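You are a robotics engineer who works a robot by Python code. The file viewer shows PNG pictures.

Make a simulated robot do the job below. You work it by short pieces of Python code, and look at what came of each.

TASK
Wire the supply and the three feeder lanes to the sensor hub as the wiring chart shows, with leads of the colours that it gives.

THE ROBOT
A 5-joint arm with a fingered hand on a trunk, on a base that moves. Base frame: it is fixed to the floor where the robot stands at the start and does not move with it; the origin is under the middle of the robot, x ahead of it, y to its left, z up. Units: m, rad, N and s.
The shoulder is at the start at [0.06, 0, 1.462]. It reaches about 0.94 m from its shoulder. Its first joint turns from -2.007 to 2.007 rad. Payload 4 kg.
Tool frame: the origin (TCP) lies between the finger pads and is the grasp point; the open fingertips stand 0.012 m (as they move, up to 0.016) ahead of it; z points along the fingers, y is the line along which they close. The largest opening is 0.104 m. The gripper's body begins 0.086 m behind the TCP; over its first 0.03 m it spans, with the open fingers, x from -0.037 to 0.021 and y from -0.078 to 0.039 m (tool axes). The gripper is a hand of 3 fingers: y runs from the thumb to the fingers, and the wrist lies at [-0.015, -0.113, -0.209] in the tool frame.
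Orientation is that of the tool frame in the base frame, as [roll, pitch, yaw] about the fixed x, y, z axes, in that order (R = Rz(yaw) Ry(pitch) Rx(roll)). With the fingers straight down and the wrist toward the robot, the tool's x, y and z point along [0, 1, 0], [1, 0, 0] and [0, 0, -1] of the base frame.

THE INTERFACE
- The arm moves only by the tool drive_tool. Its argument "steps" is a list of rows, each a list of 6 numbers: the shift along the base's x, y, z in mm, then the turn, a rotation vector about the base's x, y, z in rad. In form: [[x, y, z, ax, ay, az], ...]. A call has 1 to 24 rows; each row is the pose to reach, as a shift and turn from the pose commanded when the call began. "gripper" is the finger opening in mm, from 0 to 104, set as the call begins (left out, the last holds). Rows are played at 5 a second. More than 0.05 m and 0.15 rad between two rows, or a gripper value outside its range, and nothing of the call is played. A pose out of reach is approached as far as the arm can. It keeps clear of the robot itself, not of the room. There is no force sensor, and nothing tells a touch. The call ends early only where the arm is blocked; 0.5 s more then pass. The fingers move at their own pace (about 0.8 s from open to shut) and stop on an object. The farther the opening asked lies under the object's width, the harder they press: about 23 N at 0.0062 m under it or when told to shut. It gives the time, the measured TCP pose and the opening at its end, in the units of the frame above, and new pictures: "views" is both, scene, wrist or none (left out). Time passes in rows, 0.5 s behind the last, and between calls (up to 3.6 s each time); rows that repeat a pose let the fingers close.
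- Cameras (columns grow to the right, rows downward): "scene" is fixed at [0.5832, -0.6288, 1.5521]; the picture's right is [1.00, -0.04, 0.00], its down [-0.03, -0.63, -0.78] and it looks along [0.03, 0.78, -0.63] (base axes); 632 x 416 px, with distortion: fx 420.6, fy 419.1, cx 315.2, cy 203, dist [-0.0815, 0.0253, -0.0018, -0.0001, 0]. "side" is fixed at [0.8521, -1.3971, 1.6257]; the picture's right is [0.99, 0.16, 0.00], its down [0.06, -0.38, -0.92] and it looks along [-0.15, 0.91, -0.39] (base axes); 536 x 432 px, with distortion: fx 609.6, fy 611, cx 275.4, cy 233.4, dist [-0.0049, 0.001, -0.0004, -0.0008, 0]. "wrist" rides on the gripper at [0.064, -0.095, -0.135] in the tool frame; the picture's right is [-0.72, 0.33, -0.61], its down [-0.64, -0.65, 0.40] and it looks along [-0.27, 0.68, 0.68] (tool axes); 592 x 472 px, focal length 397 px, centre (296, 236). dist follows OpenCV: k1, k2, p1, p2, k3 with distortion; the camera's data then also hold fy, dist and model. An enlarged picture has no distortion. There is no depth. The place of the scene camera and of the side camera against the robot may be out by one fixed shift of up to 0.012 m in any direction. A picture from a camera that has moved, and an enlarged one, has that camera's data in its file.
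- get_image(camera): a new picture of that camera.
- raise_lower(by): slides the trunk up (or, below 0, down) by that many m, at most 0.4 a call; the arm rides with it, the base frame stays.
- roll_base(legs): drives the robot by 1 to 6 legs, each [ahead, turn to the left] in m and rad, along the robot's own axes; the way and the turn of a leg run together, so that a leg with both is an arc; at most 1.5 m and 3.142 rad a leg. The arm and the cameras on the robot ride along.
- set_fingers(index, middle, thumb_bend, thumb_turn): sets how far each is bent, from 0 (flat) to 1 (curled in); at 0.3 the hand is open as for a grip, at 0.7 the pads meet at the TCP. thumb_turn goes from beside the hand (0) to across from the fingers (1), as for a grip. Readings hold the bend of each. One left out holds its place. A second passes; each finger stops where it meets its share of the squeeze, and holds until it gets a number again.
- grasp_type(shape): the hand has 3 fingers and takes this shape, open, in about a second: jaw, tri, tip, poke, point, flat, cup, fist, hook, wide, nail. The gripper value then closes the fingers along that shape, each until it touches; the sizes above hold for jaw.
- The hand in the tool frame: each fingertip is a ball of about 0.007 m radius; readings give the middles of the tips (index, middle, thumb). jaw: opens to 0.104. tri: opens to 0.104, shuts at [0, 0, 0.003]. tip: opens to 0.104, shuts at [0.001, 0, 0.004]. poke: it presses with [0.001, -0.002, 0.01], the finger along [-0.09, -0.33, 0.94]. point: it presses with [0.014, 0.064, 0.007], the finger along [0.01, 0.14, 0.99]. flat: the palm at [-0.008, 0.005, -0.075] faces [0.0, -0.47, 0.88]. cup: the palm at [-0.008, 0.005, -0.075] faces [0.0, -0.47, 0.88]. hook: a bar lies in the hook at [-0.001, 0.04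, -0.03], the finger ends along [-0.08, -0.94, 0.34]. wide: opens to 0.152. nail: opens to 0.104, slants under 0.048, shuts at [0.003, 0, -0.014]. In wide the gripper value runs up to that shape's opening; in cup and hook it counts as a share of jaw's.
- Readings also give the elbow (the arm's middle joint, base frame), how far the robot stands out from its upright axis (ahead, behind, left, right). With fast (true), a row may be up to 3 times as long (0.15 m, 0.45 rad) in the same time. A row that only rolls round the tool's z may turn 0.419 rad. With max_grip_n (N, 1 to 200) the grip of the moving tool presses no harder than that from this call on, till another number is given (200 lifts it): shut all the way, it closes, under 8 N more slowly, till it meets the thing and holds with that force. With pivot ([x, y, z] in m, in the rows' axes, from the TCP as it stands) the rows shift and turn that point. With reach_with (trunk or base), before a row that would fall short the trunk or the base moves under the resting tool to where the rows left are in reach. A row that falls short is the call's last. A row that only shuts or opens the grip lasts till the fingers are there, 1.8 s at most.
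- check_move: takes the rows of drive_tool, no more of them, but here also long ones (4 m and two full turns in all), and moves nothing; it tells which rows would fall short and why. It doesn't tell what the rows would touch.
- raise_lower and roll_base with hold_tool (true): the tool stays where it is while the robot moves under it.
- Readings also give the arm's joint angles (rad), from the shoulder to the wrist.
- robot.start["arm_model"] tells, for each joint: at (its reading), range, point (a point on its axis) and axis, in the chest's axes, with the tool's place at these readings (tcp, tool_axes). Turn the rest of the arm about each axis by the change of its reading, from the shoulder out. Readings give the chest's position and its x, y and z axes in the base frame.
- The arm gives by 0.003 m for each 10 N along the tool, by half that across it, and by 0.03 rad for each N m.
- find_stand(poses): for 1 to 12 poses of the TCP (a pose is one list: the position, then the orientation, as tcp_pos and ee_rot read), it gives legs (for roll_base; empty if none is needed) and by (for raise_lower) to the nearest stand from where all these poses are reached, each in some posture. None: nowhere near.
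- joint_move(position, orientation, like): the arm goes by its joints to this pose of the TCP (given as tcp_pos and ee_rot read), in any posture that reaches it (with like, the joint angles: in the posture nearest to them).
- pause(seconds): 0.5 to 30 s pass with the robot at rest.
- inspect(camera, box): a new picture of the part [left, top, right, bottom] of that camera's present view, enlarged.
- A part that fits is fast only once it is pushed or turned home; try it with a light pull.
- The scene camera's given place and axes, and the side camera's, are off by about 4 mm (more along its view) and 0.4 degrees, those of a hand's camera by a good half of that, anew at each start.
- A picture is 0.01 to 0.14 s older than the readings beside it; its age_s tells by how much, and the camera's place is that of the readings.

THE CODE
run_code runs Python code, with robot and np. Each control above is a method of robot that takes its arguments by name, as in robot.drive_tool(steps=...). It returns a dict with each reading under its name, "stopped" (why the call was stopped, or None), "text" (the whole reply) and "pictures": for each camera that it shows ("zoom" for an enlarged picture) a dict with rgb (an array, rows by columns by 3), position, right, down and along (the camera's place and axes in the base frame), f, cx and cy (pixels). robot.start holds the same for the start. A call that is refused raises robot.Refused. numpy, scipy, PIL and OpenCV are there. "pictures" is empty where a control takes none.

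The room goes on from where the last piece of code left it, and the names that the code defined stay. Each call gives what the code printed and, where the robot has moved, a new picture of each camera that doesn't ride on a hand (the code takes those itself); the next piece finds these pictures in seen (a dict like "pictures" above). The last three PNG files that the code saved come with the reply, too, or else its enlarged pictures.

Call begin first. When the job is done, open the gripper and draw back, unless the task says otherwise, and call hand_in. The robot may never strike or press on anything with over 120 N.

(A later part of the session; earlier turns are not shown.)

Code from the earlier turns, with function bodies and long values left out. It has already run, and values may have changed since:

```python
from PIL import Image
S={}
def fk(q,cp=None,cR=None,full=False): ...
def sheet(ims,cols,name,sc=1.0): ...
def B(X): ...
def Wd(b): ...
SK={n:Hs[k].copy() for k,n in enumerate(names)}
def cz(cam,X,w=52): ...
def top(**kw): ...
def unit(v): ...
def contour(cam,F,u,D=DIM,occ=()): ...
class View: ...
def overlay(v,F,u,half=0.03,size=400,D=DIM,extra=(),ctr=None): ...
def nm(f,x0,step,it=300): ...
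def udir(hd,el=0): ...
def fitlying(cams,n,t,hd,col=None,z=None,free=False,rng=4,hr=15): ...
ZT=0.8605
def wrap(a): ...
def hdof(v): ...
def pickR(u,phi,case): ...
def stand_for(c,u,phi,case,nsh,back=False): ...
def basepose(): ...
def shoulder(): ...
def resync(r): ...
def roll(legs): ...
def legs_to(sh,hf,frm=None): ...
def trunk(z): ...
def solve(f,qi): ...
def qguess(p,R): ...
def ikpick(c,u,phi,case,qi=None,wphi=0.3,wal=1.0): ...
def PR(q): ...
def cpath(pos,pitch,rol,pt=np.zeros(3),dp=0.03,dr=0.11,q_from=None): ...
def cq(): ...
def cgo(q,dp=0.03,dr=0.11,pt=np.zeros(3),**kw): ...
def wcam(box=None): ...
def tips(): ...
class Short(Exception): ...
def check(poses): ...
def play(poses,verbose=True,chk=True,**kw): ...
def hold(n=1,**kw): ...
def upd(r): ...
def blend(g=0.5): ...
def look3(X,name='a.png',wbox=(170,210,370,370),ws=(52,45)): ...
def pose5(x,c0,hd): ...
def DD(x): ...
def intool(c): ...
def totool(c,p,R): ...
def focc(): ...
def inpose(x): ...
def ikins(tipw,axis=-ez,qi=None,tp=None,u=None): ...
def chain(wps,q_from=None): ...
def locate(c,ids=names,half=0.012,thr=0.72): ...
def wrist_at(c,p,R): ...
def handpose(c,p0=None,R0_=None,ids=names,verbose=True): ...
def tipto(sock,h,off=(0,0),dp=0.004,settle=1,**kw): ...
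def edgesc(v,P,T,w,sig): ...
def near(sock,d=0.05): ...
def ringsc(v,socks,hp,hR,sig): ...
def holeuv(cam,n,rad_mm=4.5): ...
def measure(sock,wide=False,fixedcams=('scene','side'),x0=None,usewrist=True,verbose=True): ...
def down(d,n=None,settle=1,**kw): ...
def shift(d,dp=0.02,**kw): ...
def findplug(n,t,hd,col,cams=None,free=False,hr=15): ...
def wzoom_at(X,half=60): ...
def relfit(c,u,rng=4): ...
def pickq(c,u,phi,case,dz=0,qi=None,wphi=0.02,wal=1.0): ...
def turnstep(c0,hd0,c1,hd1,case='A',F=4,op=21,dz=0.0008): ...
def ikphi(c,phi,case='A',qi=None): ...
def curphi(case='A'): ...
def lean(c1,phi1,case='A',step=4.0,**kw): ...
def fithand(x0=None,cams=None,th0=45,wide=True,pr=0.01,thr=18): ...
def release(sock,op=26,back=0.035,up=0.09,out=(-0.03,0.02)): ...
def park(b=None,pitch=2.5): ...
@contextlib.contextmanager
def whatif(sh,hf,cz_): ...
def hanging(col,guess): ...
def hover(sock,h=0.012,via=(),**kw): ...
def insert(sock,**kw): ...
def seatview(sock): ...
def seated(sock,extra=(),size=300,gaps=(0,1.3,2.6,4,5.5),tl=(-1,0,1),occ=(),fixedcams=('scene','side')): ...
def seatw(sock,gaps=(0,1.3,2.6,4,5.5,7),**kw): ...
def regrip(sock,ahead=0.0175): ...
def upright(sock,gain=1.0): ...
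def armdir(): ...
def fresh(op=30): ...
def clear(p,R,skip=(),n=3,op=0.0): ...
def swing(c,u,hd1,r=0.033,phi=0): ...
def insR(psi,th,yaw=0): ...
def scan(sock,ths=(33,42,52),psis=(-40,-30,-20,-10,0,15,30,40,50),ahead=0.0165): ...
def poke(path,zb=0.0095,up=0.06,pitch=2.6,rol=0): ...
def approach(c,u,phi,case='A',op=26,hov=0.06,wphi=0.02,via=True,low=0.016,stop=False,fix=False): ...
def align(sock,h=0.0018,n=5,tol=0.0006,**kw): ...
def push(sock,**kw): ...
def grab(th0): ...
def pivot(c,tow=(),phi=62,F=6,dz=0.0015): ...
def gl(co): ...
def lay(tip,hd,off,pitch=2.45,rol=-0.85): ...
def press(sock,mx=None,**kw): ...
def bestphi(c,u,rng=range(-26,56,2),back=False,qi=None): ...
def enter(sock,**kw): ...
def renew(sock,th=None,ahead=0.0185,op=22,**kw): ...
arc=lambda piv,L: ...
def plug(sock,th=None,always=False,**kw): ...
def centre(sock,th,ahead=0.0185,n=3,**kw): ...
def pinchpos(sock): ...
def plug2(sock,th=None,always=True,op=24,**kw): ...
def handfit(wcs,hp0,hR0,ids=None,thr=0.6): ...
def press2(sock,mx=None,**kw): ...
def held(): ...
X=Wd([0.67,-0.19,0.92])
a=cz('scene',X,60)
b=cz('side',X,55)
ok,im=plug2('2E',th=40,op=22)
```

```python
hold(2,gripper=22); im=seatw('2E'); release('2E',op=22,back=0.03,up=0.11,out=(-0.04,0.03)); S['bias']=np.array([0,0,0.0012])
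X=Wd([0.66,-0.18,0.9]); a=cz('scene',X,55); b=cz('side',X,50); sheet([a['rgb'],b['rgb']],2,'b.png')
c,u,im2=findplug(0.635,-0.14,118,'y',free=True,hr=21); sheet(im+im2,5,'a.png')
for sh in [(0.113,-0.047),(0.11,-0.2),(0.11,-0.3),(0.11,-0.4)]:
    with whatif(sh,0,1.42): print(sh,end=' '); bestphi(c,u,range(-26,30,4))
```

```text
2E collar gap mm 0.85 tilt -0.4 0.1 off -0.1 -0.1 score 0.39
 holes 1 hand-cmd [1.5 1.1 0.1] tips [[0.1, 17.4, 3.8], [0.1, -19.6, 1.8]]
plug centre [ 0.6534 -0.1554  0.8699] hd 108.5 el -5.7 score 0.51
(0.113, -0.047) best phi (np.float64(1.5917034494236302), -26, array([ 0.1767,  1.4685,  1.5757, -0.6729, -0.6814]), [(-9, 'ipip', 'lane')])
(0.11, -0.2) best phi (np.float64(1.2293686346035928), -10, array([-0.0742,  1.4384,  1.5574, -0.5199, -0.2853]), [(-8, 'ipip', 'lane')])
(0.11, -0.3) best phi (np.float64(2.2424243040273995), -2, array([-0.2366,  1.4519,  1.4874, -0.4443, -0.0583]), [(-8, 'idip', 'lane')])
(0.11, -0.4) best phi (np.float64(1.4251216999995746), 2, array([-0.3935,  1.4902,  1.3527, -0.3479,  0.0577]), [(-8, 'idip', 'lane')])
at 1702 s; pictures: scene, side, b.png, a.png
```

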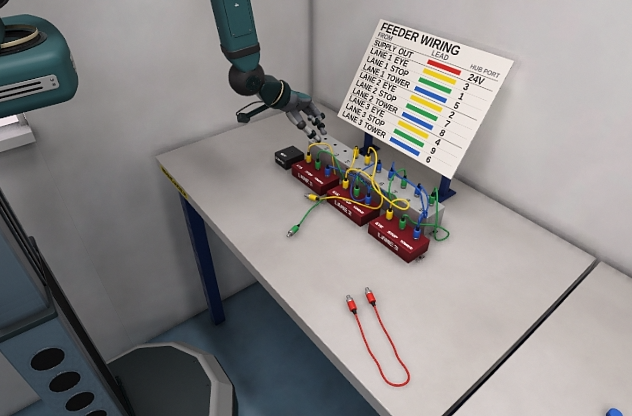

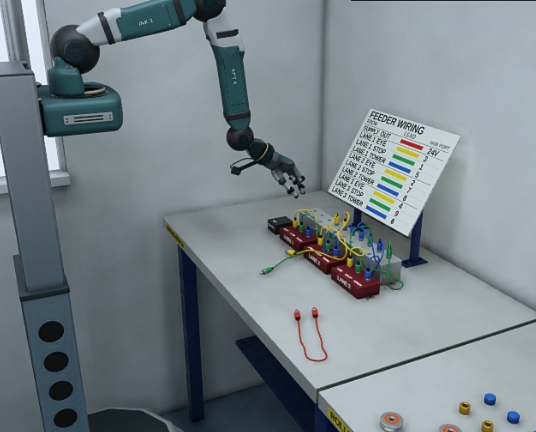

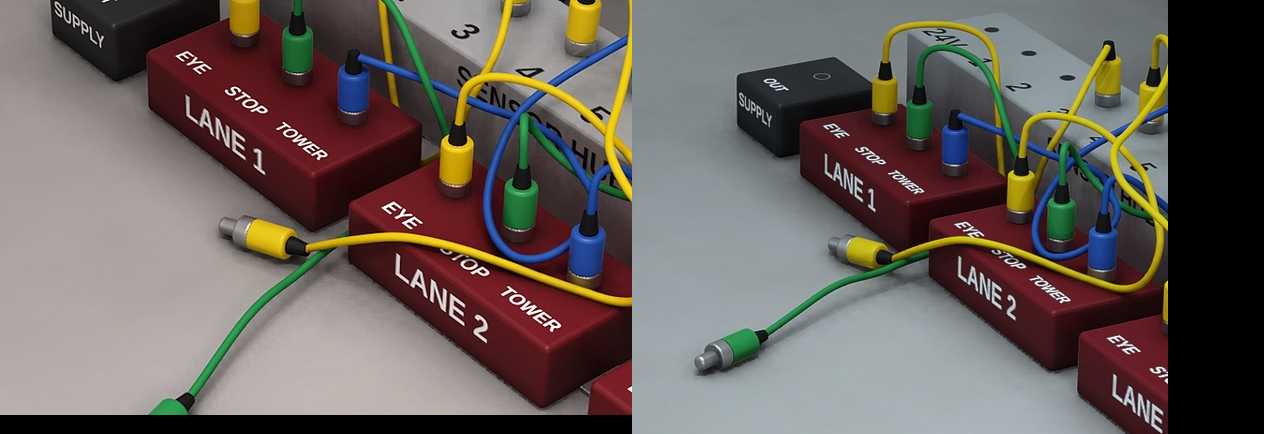

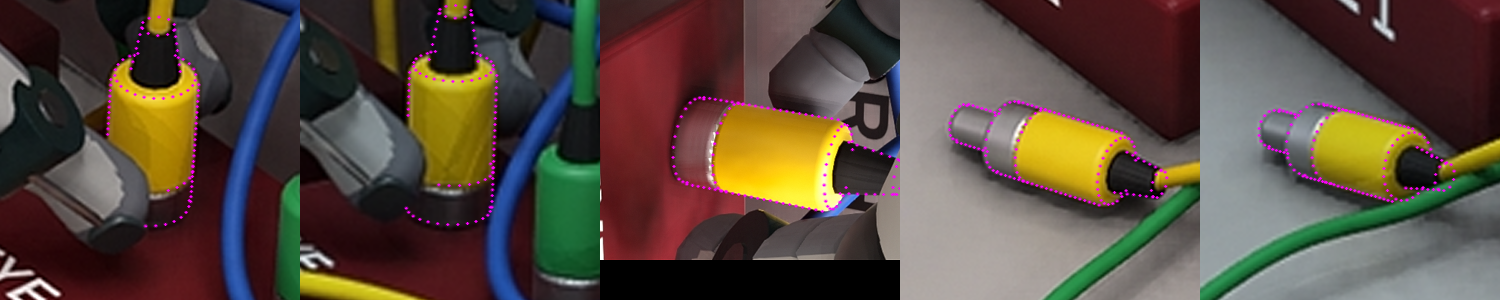

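```python
S['bias']=np.array([0,0,0.0012]); play(chain([((0.62,-0.13,1.06),2.05,-0.2)]),verbose=False)
poke([(0.660,-0.1385),(0.648,-0.147),(0.612,-0.151)],zb=0.0115,up=0.07,pitch=2.02); shift(Wd([-0.02,0.10,0.14]))
X=Wd([0.63,-0.17,0.88]); a=cz('scene',X,55); b=cz('side',X,50); sheet([a['rgb'],b['rgb']],2,'b.png'); Image.fromarray(top(n0=0.45,n1=0.8,t0=-0.35,t1=0.05,res=0.0006)).save('a.png')
```

```text
t 1715.6 pB [ 0.5889 -0.0513  1.0827] err mm [ 0.9 -0.6  1. ] rot [-0.002  0.001 -0.005] q [ 0.014  1.164  2.217 -1.36   0.   ] gap 0.0 cz 1.4708
at 1716 s; pictures: scene, side, b.png, a.png
```

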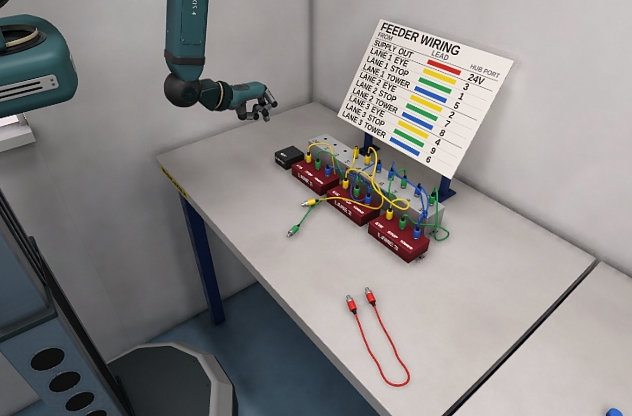

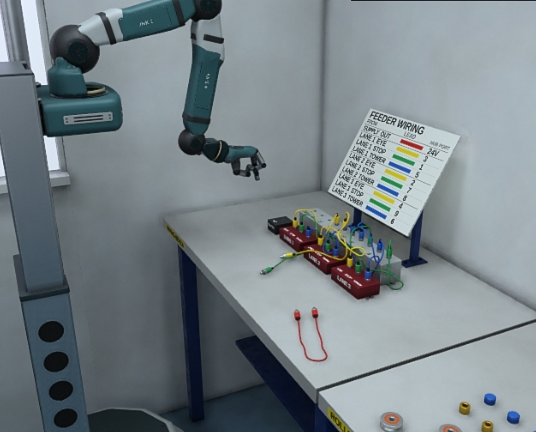

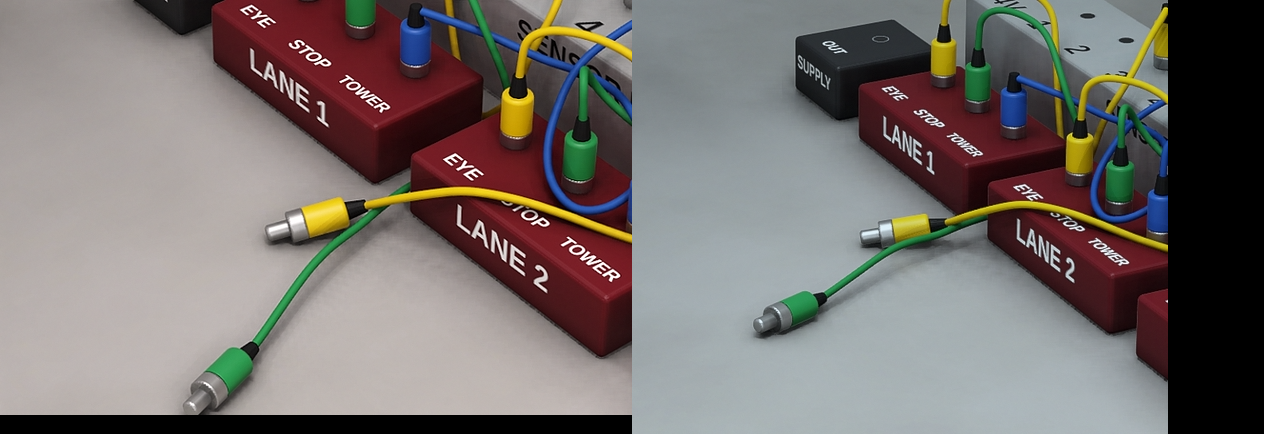

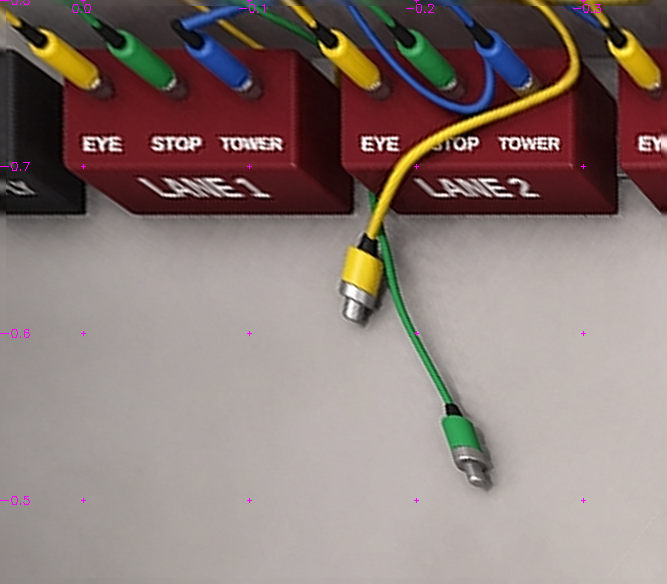

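```python
c,u,im=findplug(0.637,-0.168,165,'y',free=True,hr=15); cb=B(c); ub=B(u)[:2]/np.linalg.norm(B(u)[:2]); p0_=cb[:2]+0.002*ub-[0.0018,0.0018]
poke([p0_,p0_+0.02*ub,p0_+0.042*ub],zb=cb[2]-ZT+0.0145-0.0035,up=0.06,pitch=2.15); shift(Wd([-0.02,0.10,0.10]))
X=Wd([0.63,-0.17,0.88]); a=cz('scene',X,55); b=cz('side',X,50); sheet([a['rgb'],b['rgb']],2,'b.png'); Image.fromarray(top(n0=0.45,n1=0.8,t0=-0.35,t1=0.05,res=0.0006)).save('a.png')
```

```text
plug centre [ 0.6364 -0.1688  0.8707] hd 157.3 el -8.1 score 0.56
t 1726.0 pB [ 0.5719 -0.0575  1.0442] err mm [-2.8 -1.3  0.7] rot [-0.001 -0.003 -0.   ] q [ 0.028  1.21   2.178 -1.237 -0.003] gap 0.0 cz 1.4708
at 1726 s; pictures: scene, side, b.png, a.png
```

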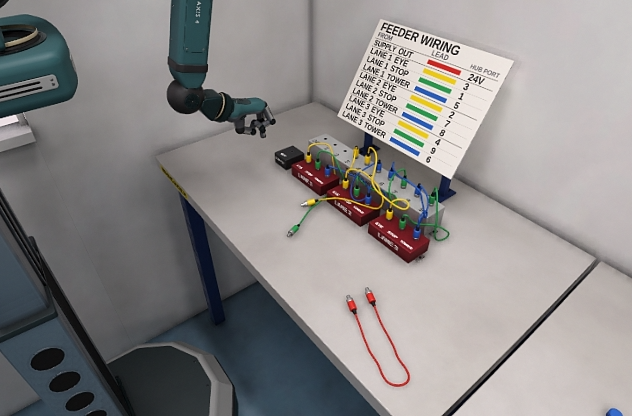

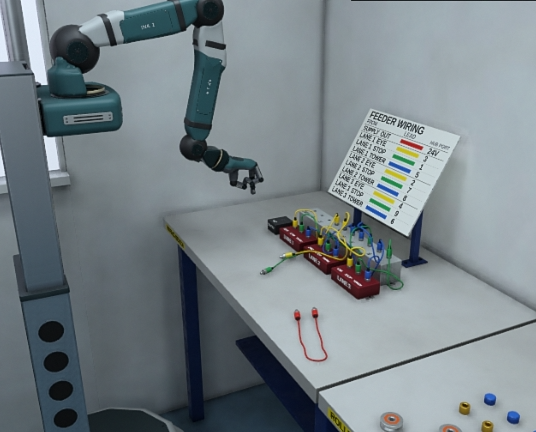

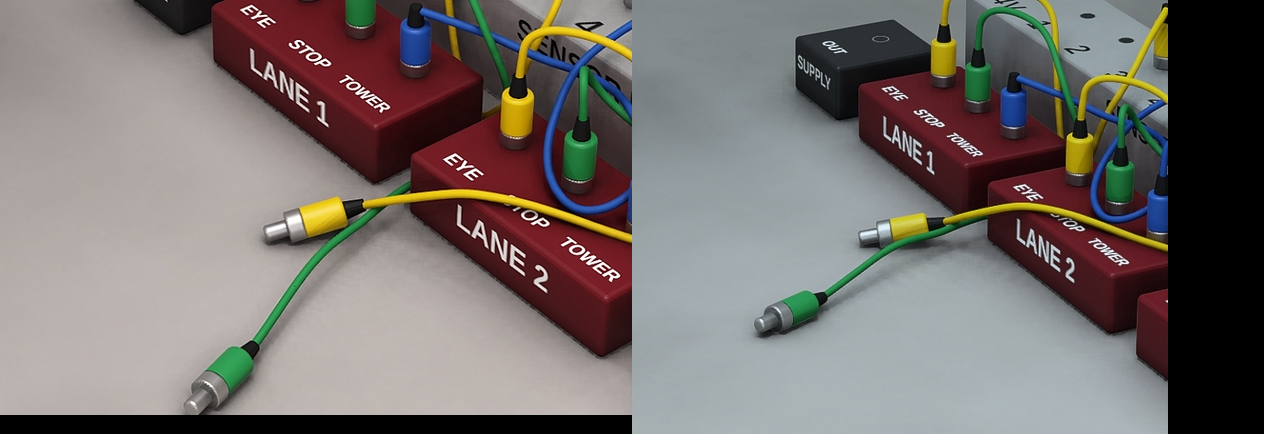

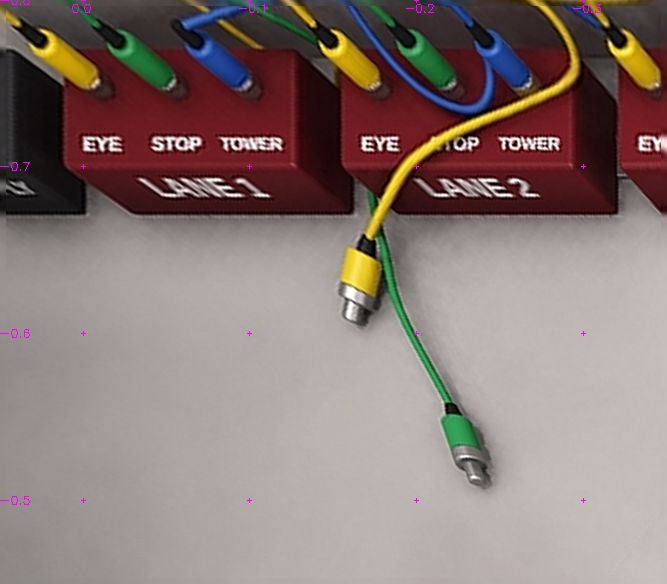

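```python
c,u,im=findplug(0.635,-0.168,158,'y',free=True,hr=15); cb=B(c); ub=B(u)[:2]/np.linalg.norm(B(u)[:2]); p0_=cb[:2]+0.001*ub-[0.0015,0.0015]
poke([p0_,p0_+0.001*ub,p0_+0.02*ub,p0_+0.042*ub],zb=0.0165,up=0.06,pitch=2.15); shift(Wd([-0.02,0.10,0.10]))
X=Wd([0.63,-0.17,0.88]); a=cz('scene',X,55); b=cz('side',X,50); sheet([a['rgb'],b['rgb']],2,'b.png'); Image.fromarray(top(n0=0.45,n1=0.8,t0=-0.35,t1=0.05,res=0.0006)).save('a.png')
```

```text
plug centre [ 0.6353 -0.1688  0.8713] hd 156.6 el -9.7 score 0.54
t 1737.1 pB [ 0.5748 -0.0575  1.0379] err mm [-0.1 -1.7 -0.9] rot [-0.002 -0.002 -0.004] q [ 0.03   1.223  2.161 -1.234 -0.002] gap 0.0 cz 1.4704
at 1737 s; pictures: scene, side, b.png, a.png
```

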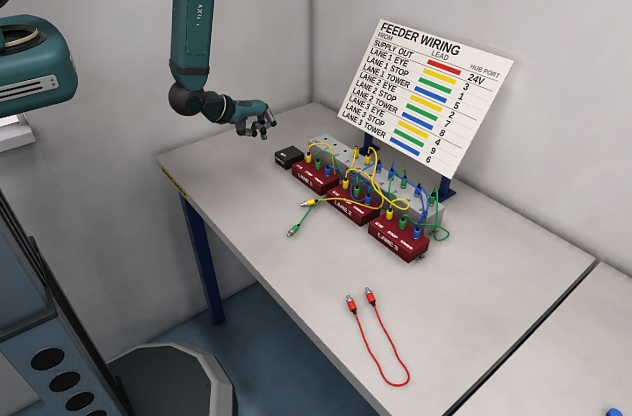

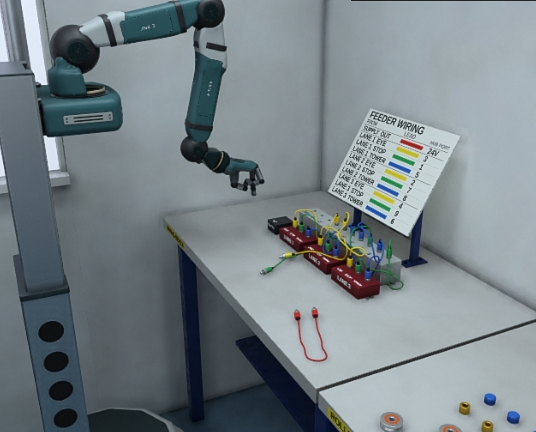

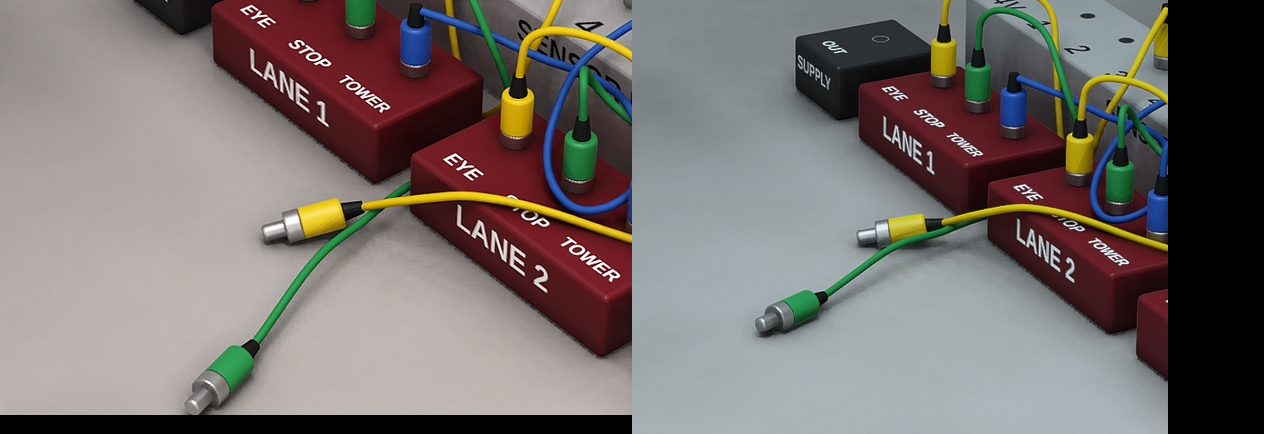

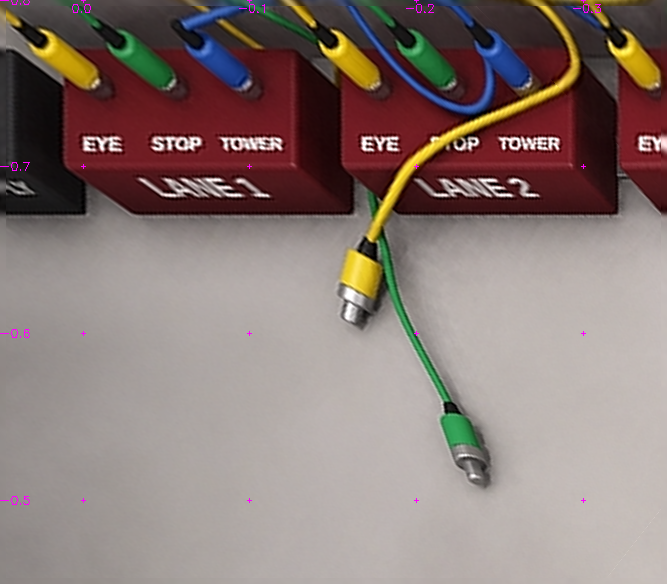

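```python
poke([(0.590,-0.180),(0.598,-0.21),(0.61,-0.25)],zb=0.007,up=0.06,pitch=2.3); shift(Wd([-0.04,0.10,0.14]))
X=Wd([0.63,-0.19,0.88]); a=cz('scene',X,55); b=cz('side',X,50); sheet([a['rgb'],b['rgb']],2,'b.png'); Image.fromarray(top(n0=0.45,n1=0.8,t0=-0.35,t1=0.05,res=0.0006)).save('a.png')
c,u,im=findplug(0.635,-0.168,158,'y',free=True,hr=15)
for sh in [(0.13,-0.45),(0.15,-0.5),(0.17,-0.52)]:
    with whatif(sh,0,1.40):
        print(sh,end=' '); bestphi(c,u,range(-26,0,4)); q=ikins(SK['2']-[0,0,0.02]); print('   hub2',q,clear(*fk(ikins(SK['2']-[0,0,0.0114])),n=2))
```

```text
t 1748.4 pB [ 0.5678 -0.1505  1.0695] err mm [ 0.7 -1.2  0.4] rot [ 0.002 -0.005 -0.003] q [ 0.23   1.04   2.203 -0.949  0.   ] gap 0.0 cz 1.4704
plug centre [ 0.635  -0.1703  0.8695] hd 151.1 el -4.1 score 0.56
(0.13, -0.45) best phi (np.float64(0.7538485854657189), -26, array([-0.526 ,  1.4303,  1.5375, -0.5964, -0.6813]), [(19, 'mpip', 'lane')])
   hub2 [-0.5048  1.638   0.7364 -0.1267 -0.9606] [(10, 'itip', 'hub'), (19, 'tip_', '3')]
(0.15, -0.5) best phi (np.float64(0.3499864918067844), -22, array([-0.6109,  1.4307,  1.4886, -0.5147, -0.5915]), [(18, 'mpip', 'lane')])
   hub2 [-0.5733  1.6723  0.6607 -0.0853 -0.9606] [(10, 'itip', 'hub'), (17, 'tip_', '3')]
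(0.17, -0.52) best phi (np.float64(1.4183046434864632), -18, array([-0.6521,  1.4207,  1.493 , -0.4802, -0.4953]), [(15, 'mpip', 'lane')])
   hub2 [-0.6091  1.6414  0.7288 -0.1225 -0.9606] [(10, 'itip', 'hub'), (16, 'tip_', '3')]
at 1748 s; pictures: scene, side, b.png, a.png
```

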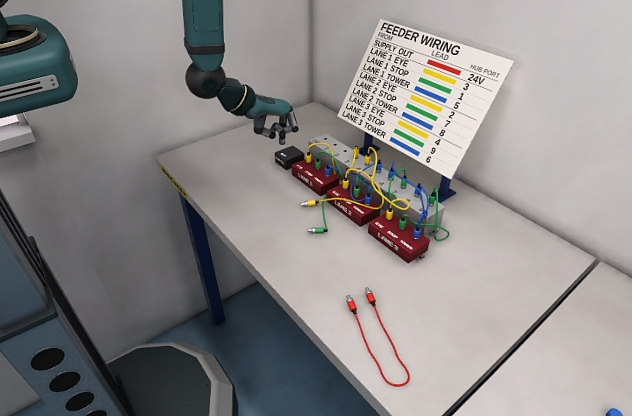

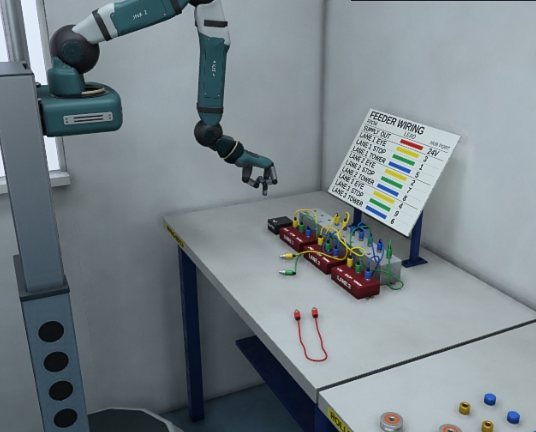

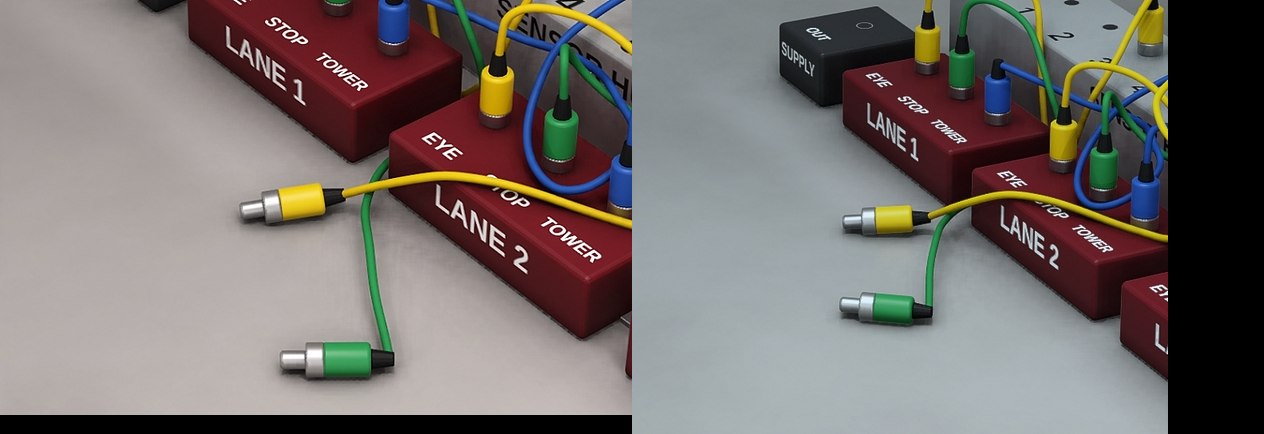

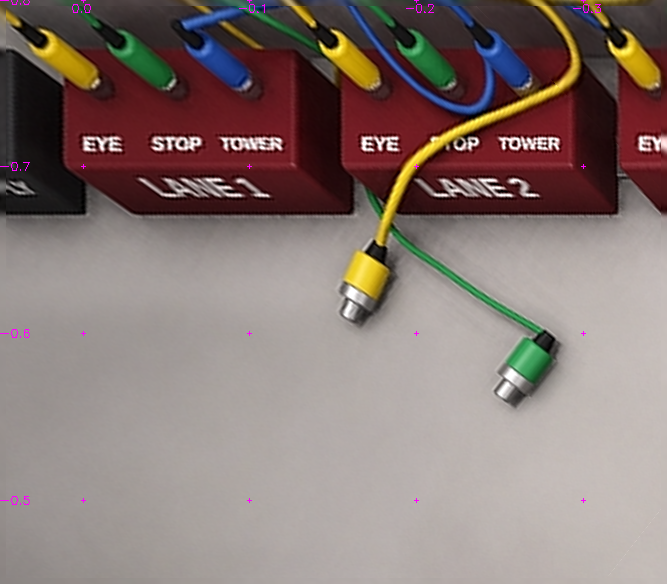

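```python
park([0.50,0.0,1.25]); lg_=legs_to([0.155,-0.49],0); print(lg_); r=roll(lg_); print(r['stopped']); trunk(1.38); S['bias']=np.array([0,0,0.0012])
fresh(26); c,u,im=findplug(0.635,-0.170,151,'y',free=True,hr=15); ph=bestphi(c,u,range(-26,0,2)); sheet(im,2,'a.png')
```

```text
[[0, np.float64(-1.4587481675254608)], [np.float64(0.4455110966040307), 0], [0, np.float64(1.4794501261447923)]]
base [ 0.0915 -0.4887] hd 0.2 shoulder [ 0.1536 -0.4913  1.4704]
None
plug centre [ 0.6351 -0.17    0.8694] hd 151.1 el -4.1 score 0.55
best phi (np.float64(0.11509361918193278), -22, array([-0.5986,  1.3705,  1.5668, -0.5327, -0.5915]), [(18, 'mpip', 'lane')])
at 1766 s; pictures: scene, side, a.png
```

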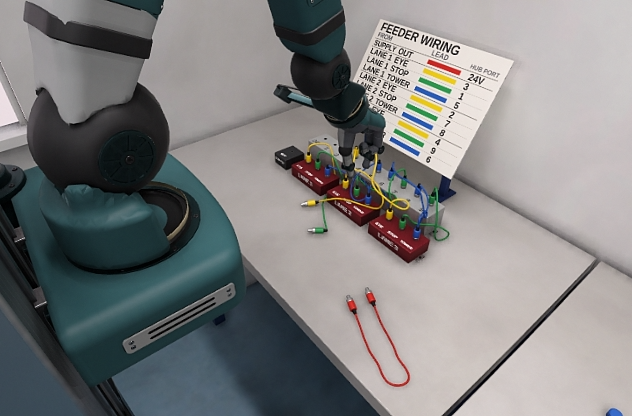

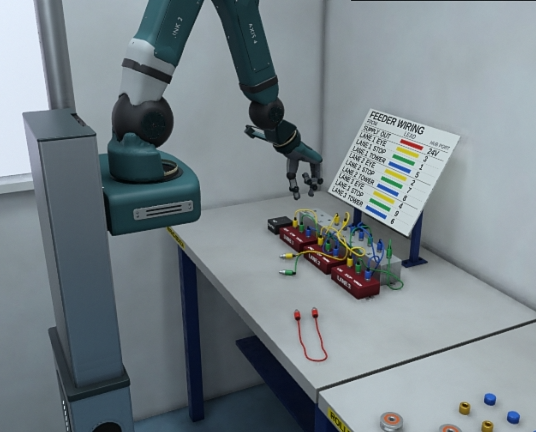

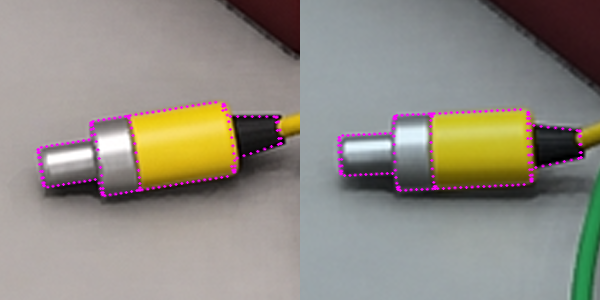

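```python
play(chain([((0.60,-0.2,1.06),2.4,-0.55)]),verbose=False)
c,u,im2=approach(c,u,-22,op=24,fix=True); c2,u2,sc_,im3=relfit(c,u)
a=cz('scene',c,45); b=cz('side',c,40); sheet([a['rgb'],b['rgb'],im2,im3],2,'a.png')
for d,ph in [((-0.018,0.006),0),((-0.03,0.014),25),((-0.035,0.02),60)]:
    q=ikphi(c+Wd([*d,0]),ph); p,R=fk(q); print(ph,clear(p,R,n=2),hdof(R[:,0]))
```

```text
{'mis': -0.1}
 wrist sees offset [-0.8 -1.4 -0.5] score 0.57
{'mis': 0.3} gap 0.0244 z err 1.8
 wrist sees offset [-0.5 -1.4  0.6] score 0.58
0 [(19, 'mpip', 'lane'), (26, 'mpip', 'lane')] 123.57527898318548
25 [(24, 'ipip', 'lane'), (26, 'ipip', 'lane')] 93.63082872061781
60 [(37, 'ipip', 'lane'), (45, 'ipip', 'lane')] 74.1955234060373
at 1772 s; pictures: scene, side, a.png
```

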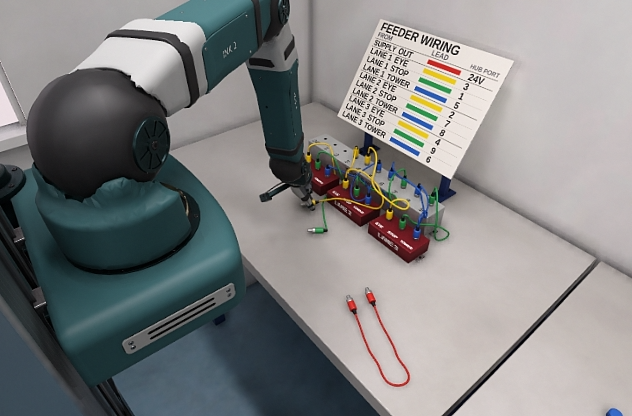

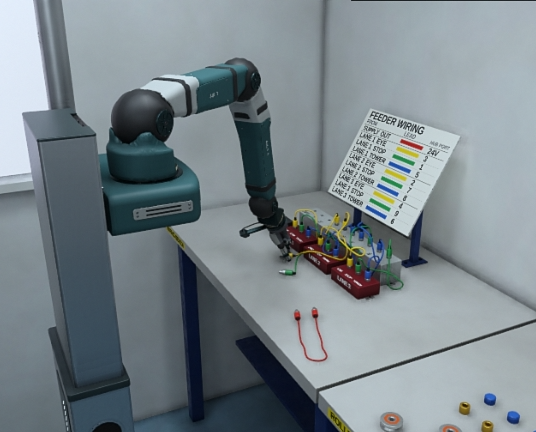

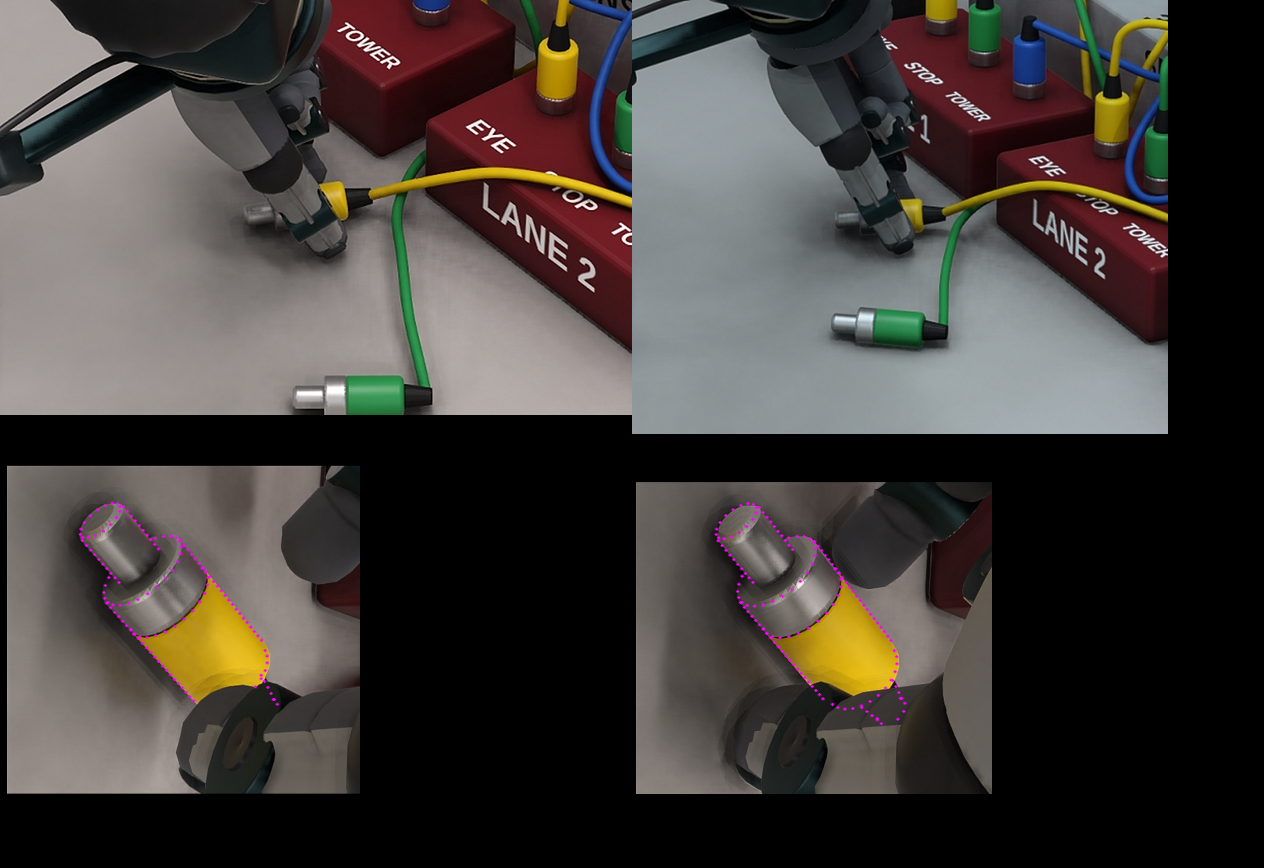

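```python
c=c-[0,0,0.0012]
im=pivot(c,tow=[((-0.016,0.004),0),((-0.010,0.005),25),((-0.002,0.003),60)],phi=60); print(np.round(tips()*1000,1))
X=S['pc']; a=cz('scene',X+Wd([0.05,-0.05,0]),60); b=cz('side',X+Wd([0.05,-0.05,0]),55); sheet([a['rgb'],b['rgb']]+im,2,'a.png'); print(PR(cq()))
```

```text
in hand: ahead 17.3 side -0.0 y -0.9 theta 107.4 yaw -0.1 score 0.48 gap 0.0104
in hand: ahead 17.4 side 1.8 y -1.0 theta 47.4 yaw -5.7 score 0.45 gap 0.0038
[[  0.8   8.    4.9]
 [ -7.8  -2.1 -58.1]
 [ -0.6  -9.6   2. ]]
(np.float64(1.9816041882708462), np.float64(1.2361834208205664))
at 1780 s; pictures: scene, side, a.png
```

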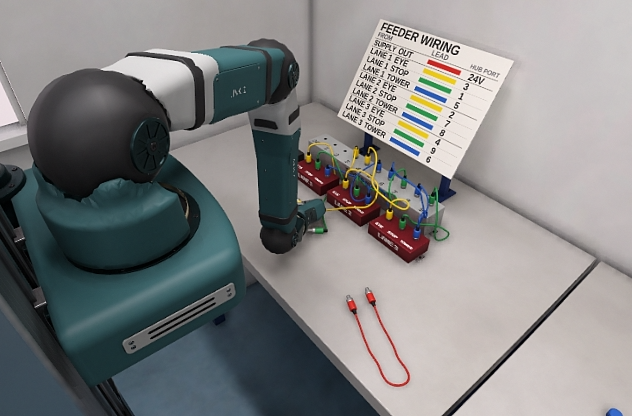

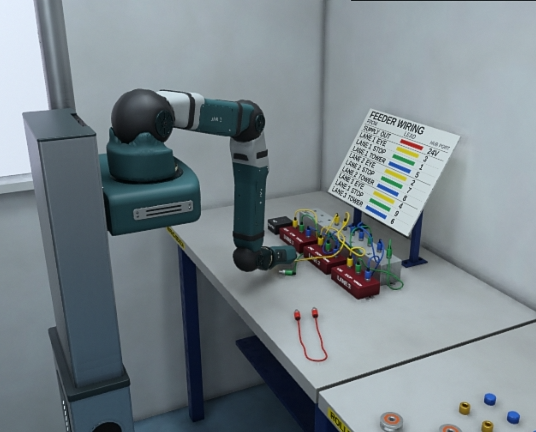

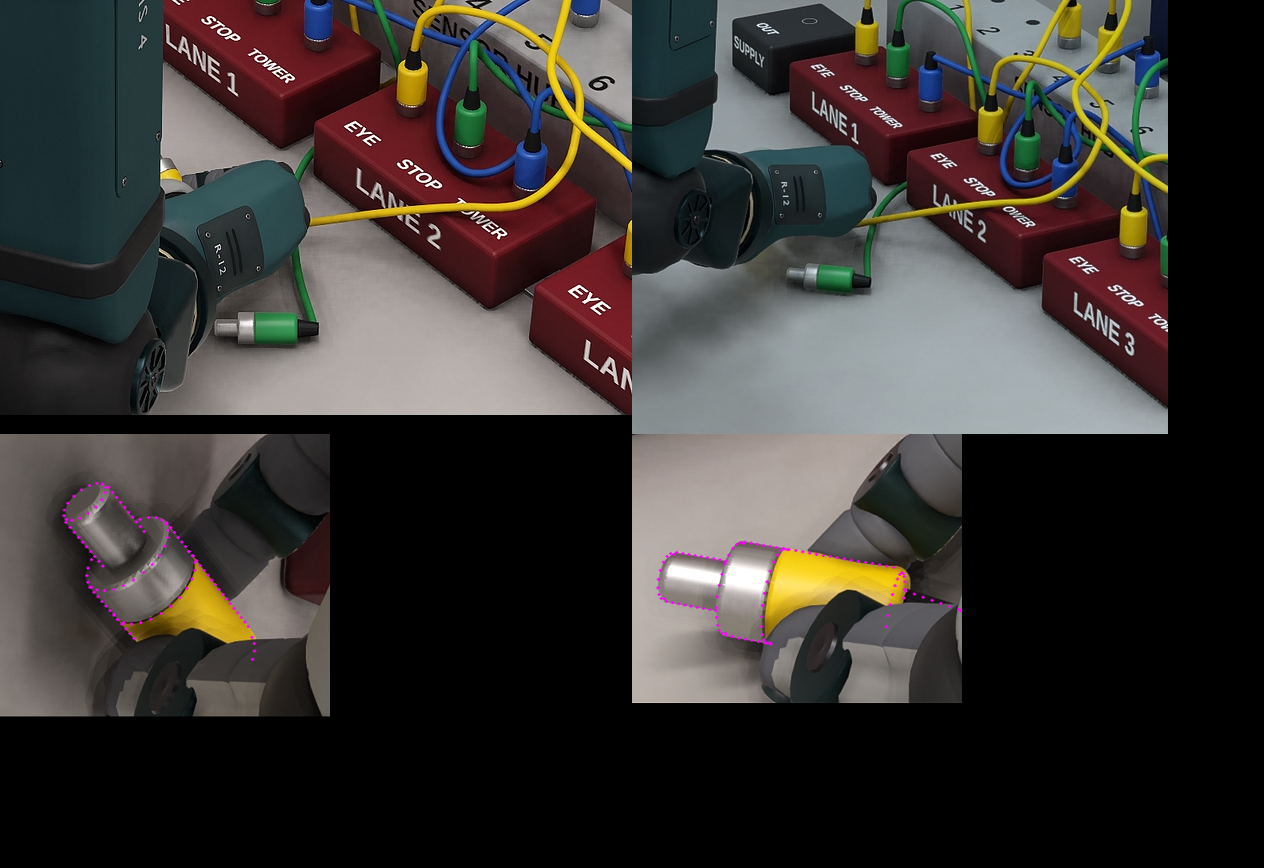

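```python
shift([0,0,0.03],verbose=False)
play(chain([((0.615,-0.19,0.99),2.1,0.6,0.02),((0.66,-0.21,1.10),2.1,0.0,0.02),((0.70,-0.19,1.16),2.1,-0.6,0.015)]))
im=fithand(S['hx'],thr=9); print(np.round(tips()*1000,1))
X=Wd([0.73,-0.22,1.03]); a=cz('scene',X,85); b=cz('side',X,72); sheet([a['rgb'],b['rgb']]+im,2,'a.png')
```

```text
t 1784.8 pB [ 0.6993 -0.1903  1.1607] err mm [-0.7 -0.3  0.7] rot [-0.004 -0.001  0.001] q [-0.511  0.714  1.97  -0.583 -0.602] gap 0.0026 cz 1.3814
in hand: ahead 16.6 side 3.2 y -1.2 theta 46.7 yaw -6.8 score 0.45 gap 0.0026
[[ -0.1   7.3   4.3]
 [ -9.   -2.3 -58.6]
 [ -1.4 -11.3   3.2]]
at 1785 s; pictures: scene, side, a.png
```

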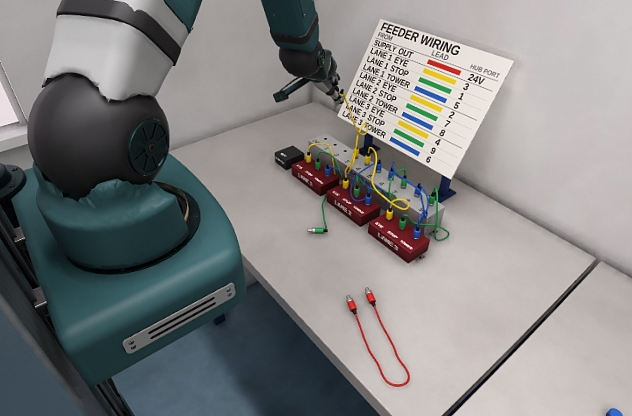

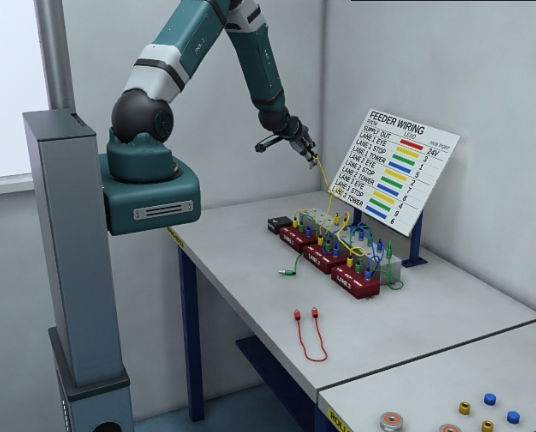

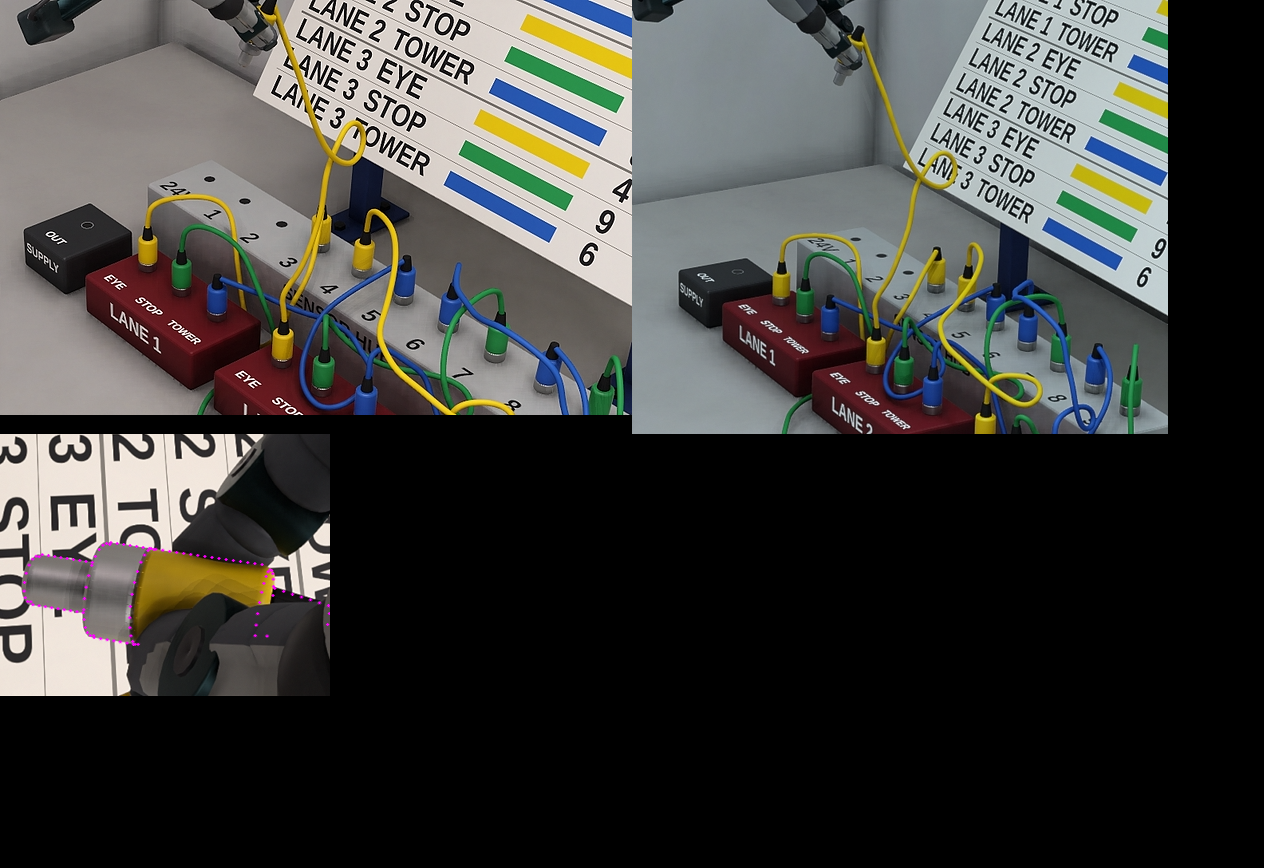

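```python
S['bias']=Wd([0.0015,0.0025,0.001]); im=hover('2',via=[((0.76,-0.12,1.08),2.1,-0.9,0.025)]); print(np.round(tips()*1000,1))
X=SK['2']+Wd([-0.03,-0.04,0.02]); a=cz('scene',X,50); b=cz('side',X,45); sheet(im,3,'a.png'); sheet([a['rgb'],b['rgb'],wcam()['rgb']],2,'b.png'); print(clear(S['pc'],S['Rc']),S['q'])
```

```text
in hand: ahead 16.2 side 1.0 y -1.2 theta 48.0 yaw -10.2 score 0.37 gap 0.0008
 holes 1 [] sd [1.1  0.95 0.5 ]
ahead 16.8 side 1.9 y -1.0 th 49.8 yaw -15.0 scores [0.44 0.19 0.33] hand-cmd [0.9 3.1 0.8] | TIP [-2.14 -0.4  10.91] tilt [-2.9 -4.1] gap 0.0018
[[  2.3   8.2   4.3]
 [ -9.   -2.3 -58.6]
 [ -2.1 -10.7   3.7]]
[(20, 'ttip', '3'), (30, 'ttip', 'hub'), (46, 'itip', 'chart')] [-0.562  1.503  1.044 -0.545 -0.939]
at 1789 s; pictures: scene, side, a.png, b.png
```

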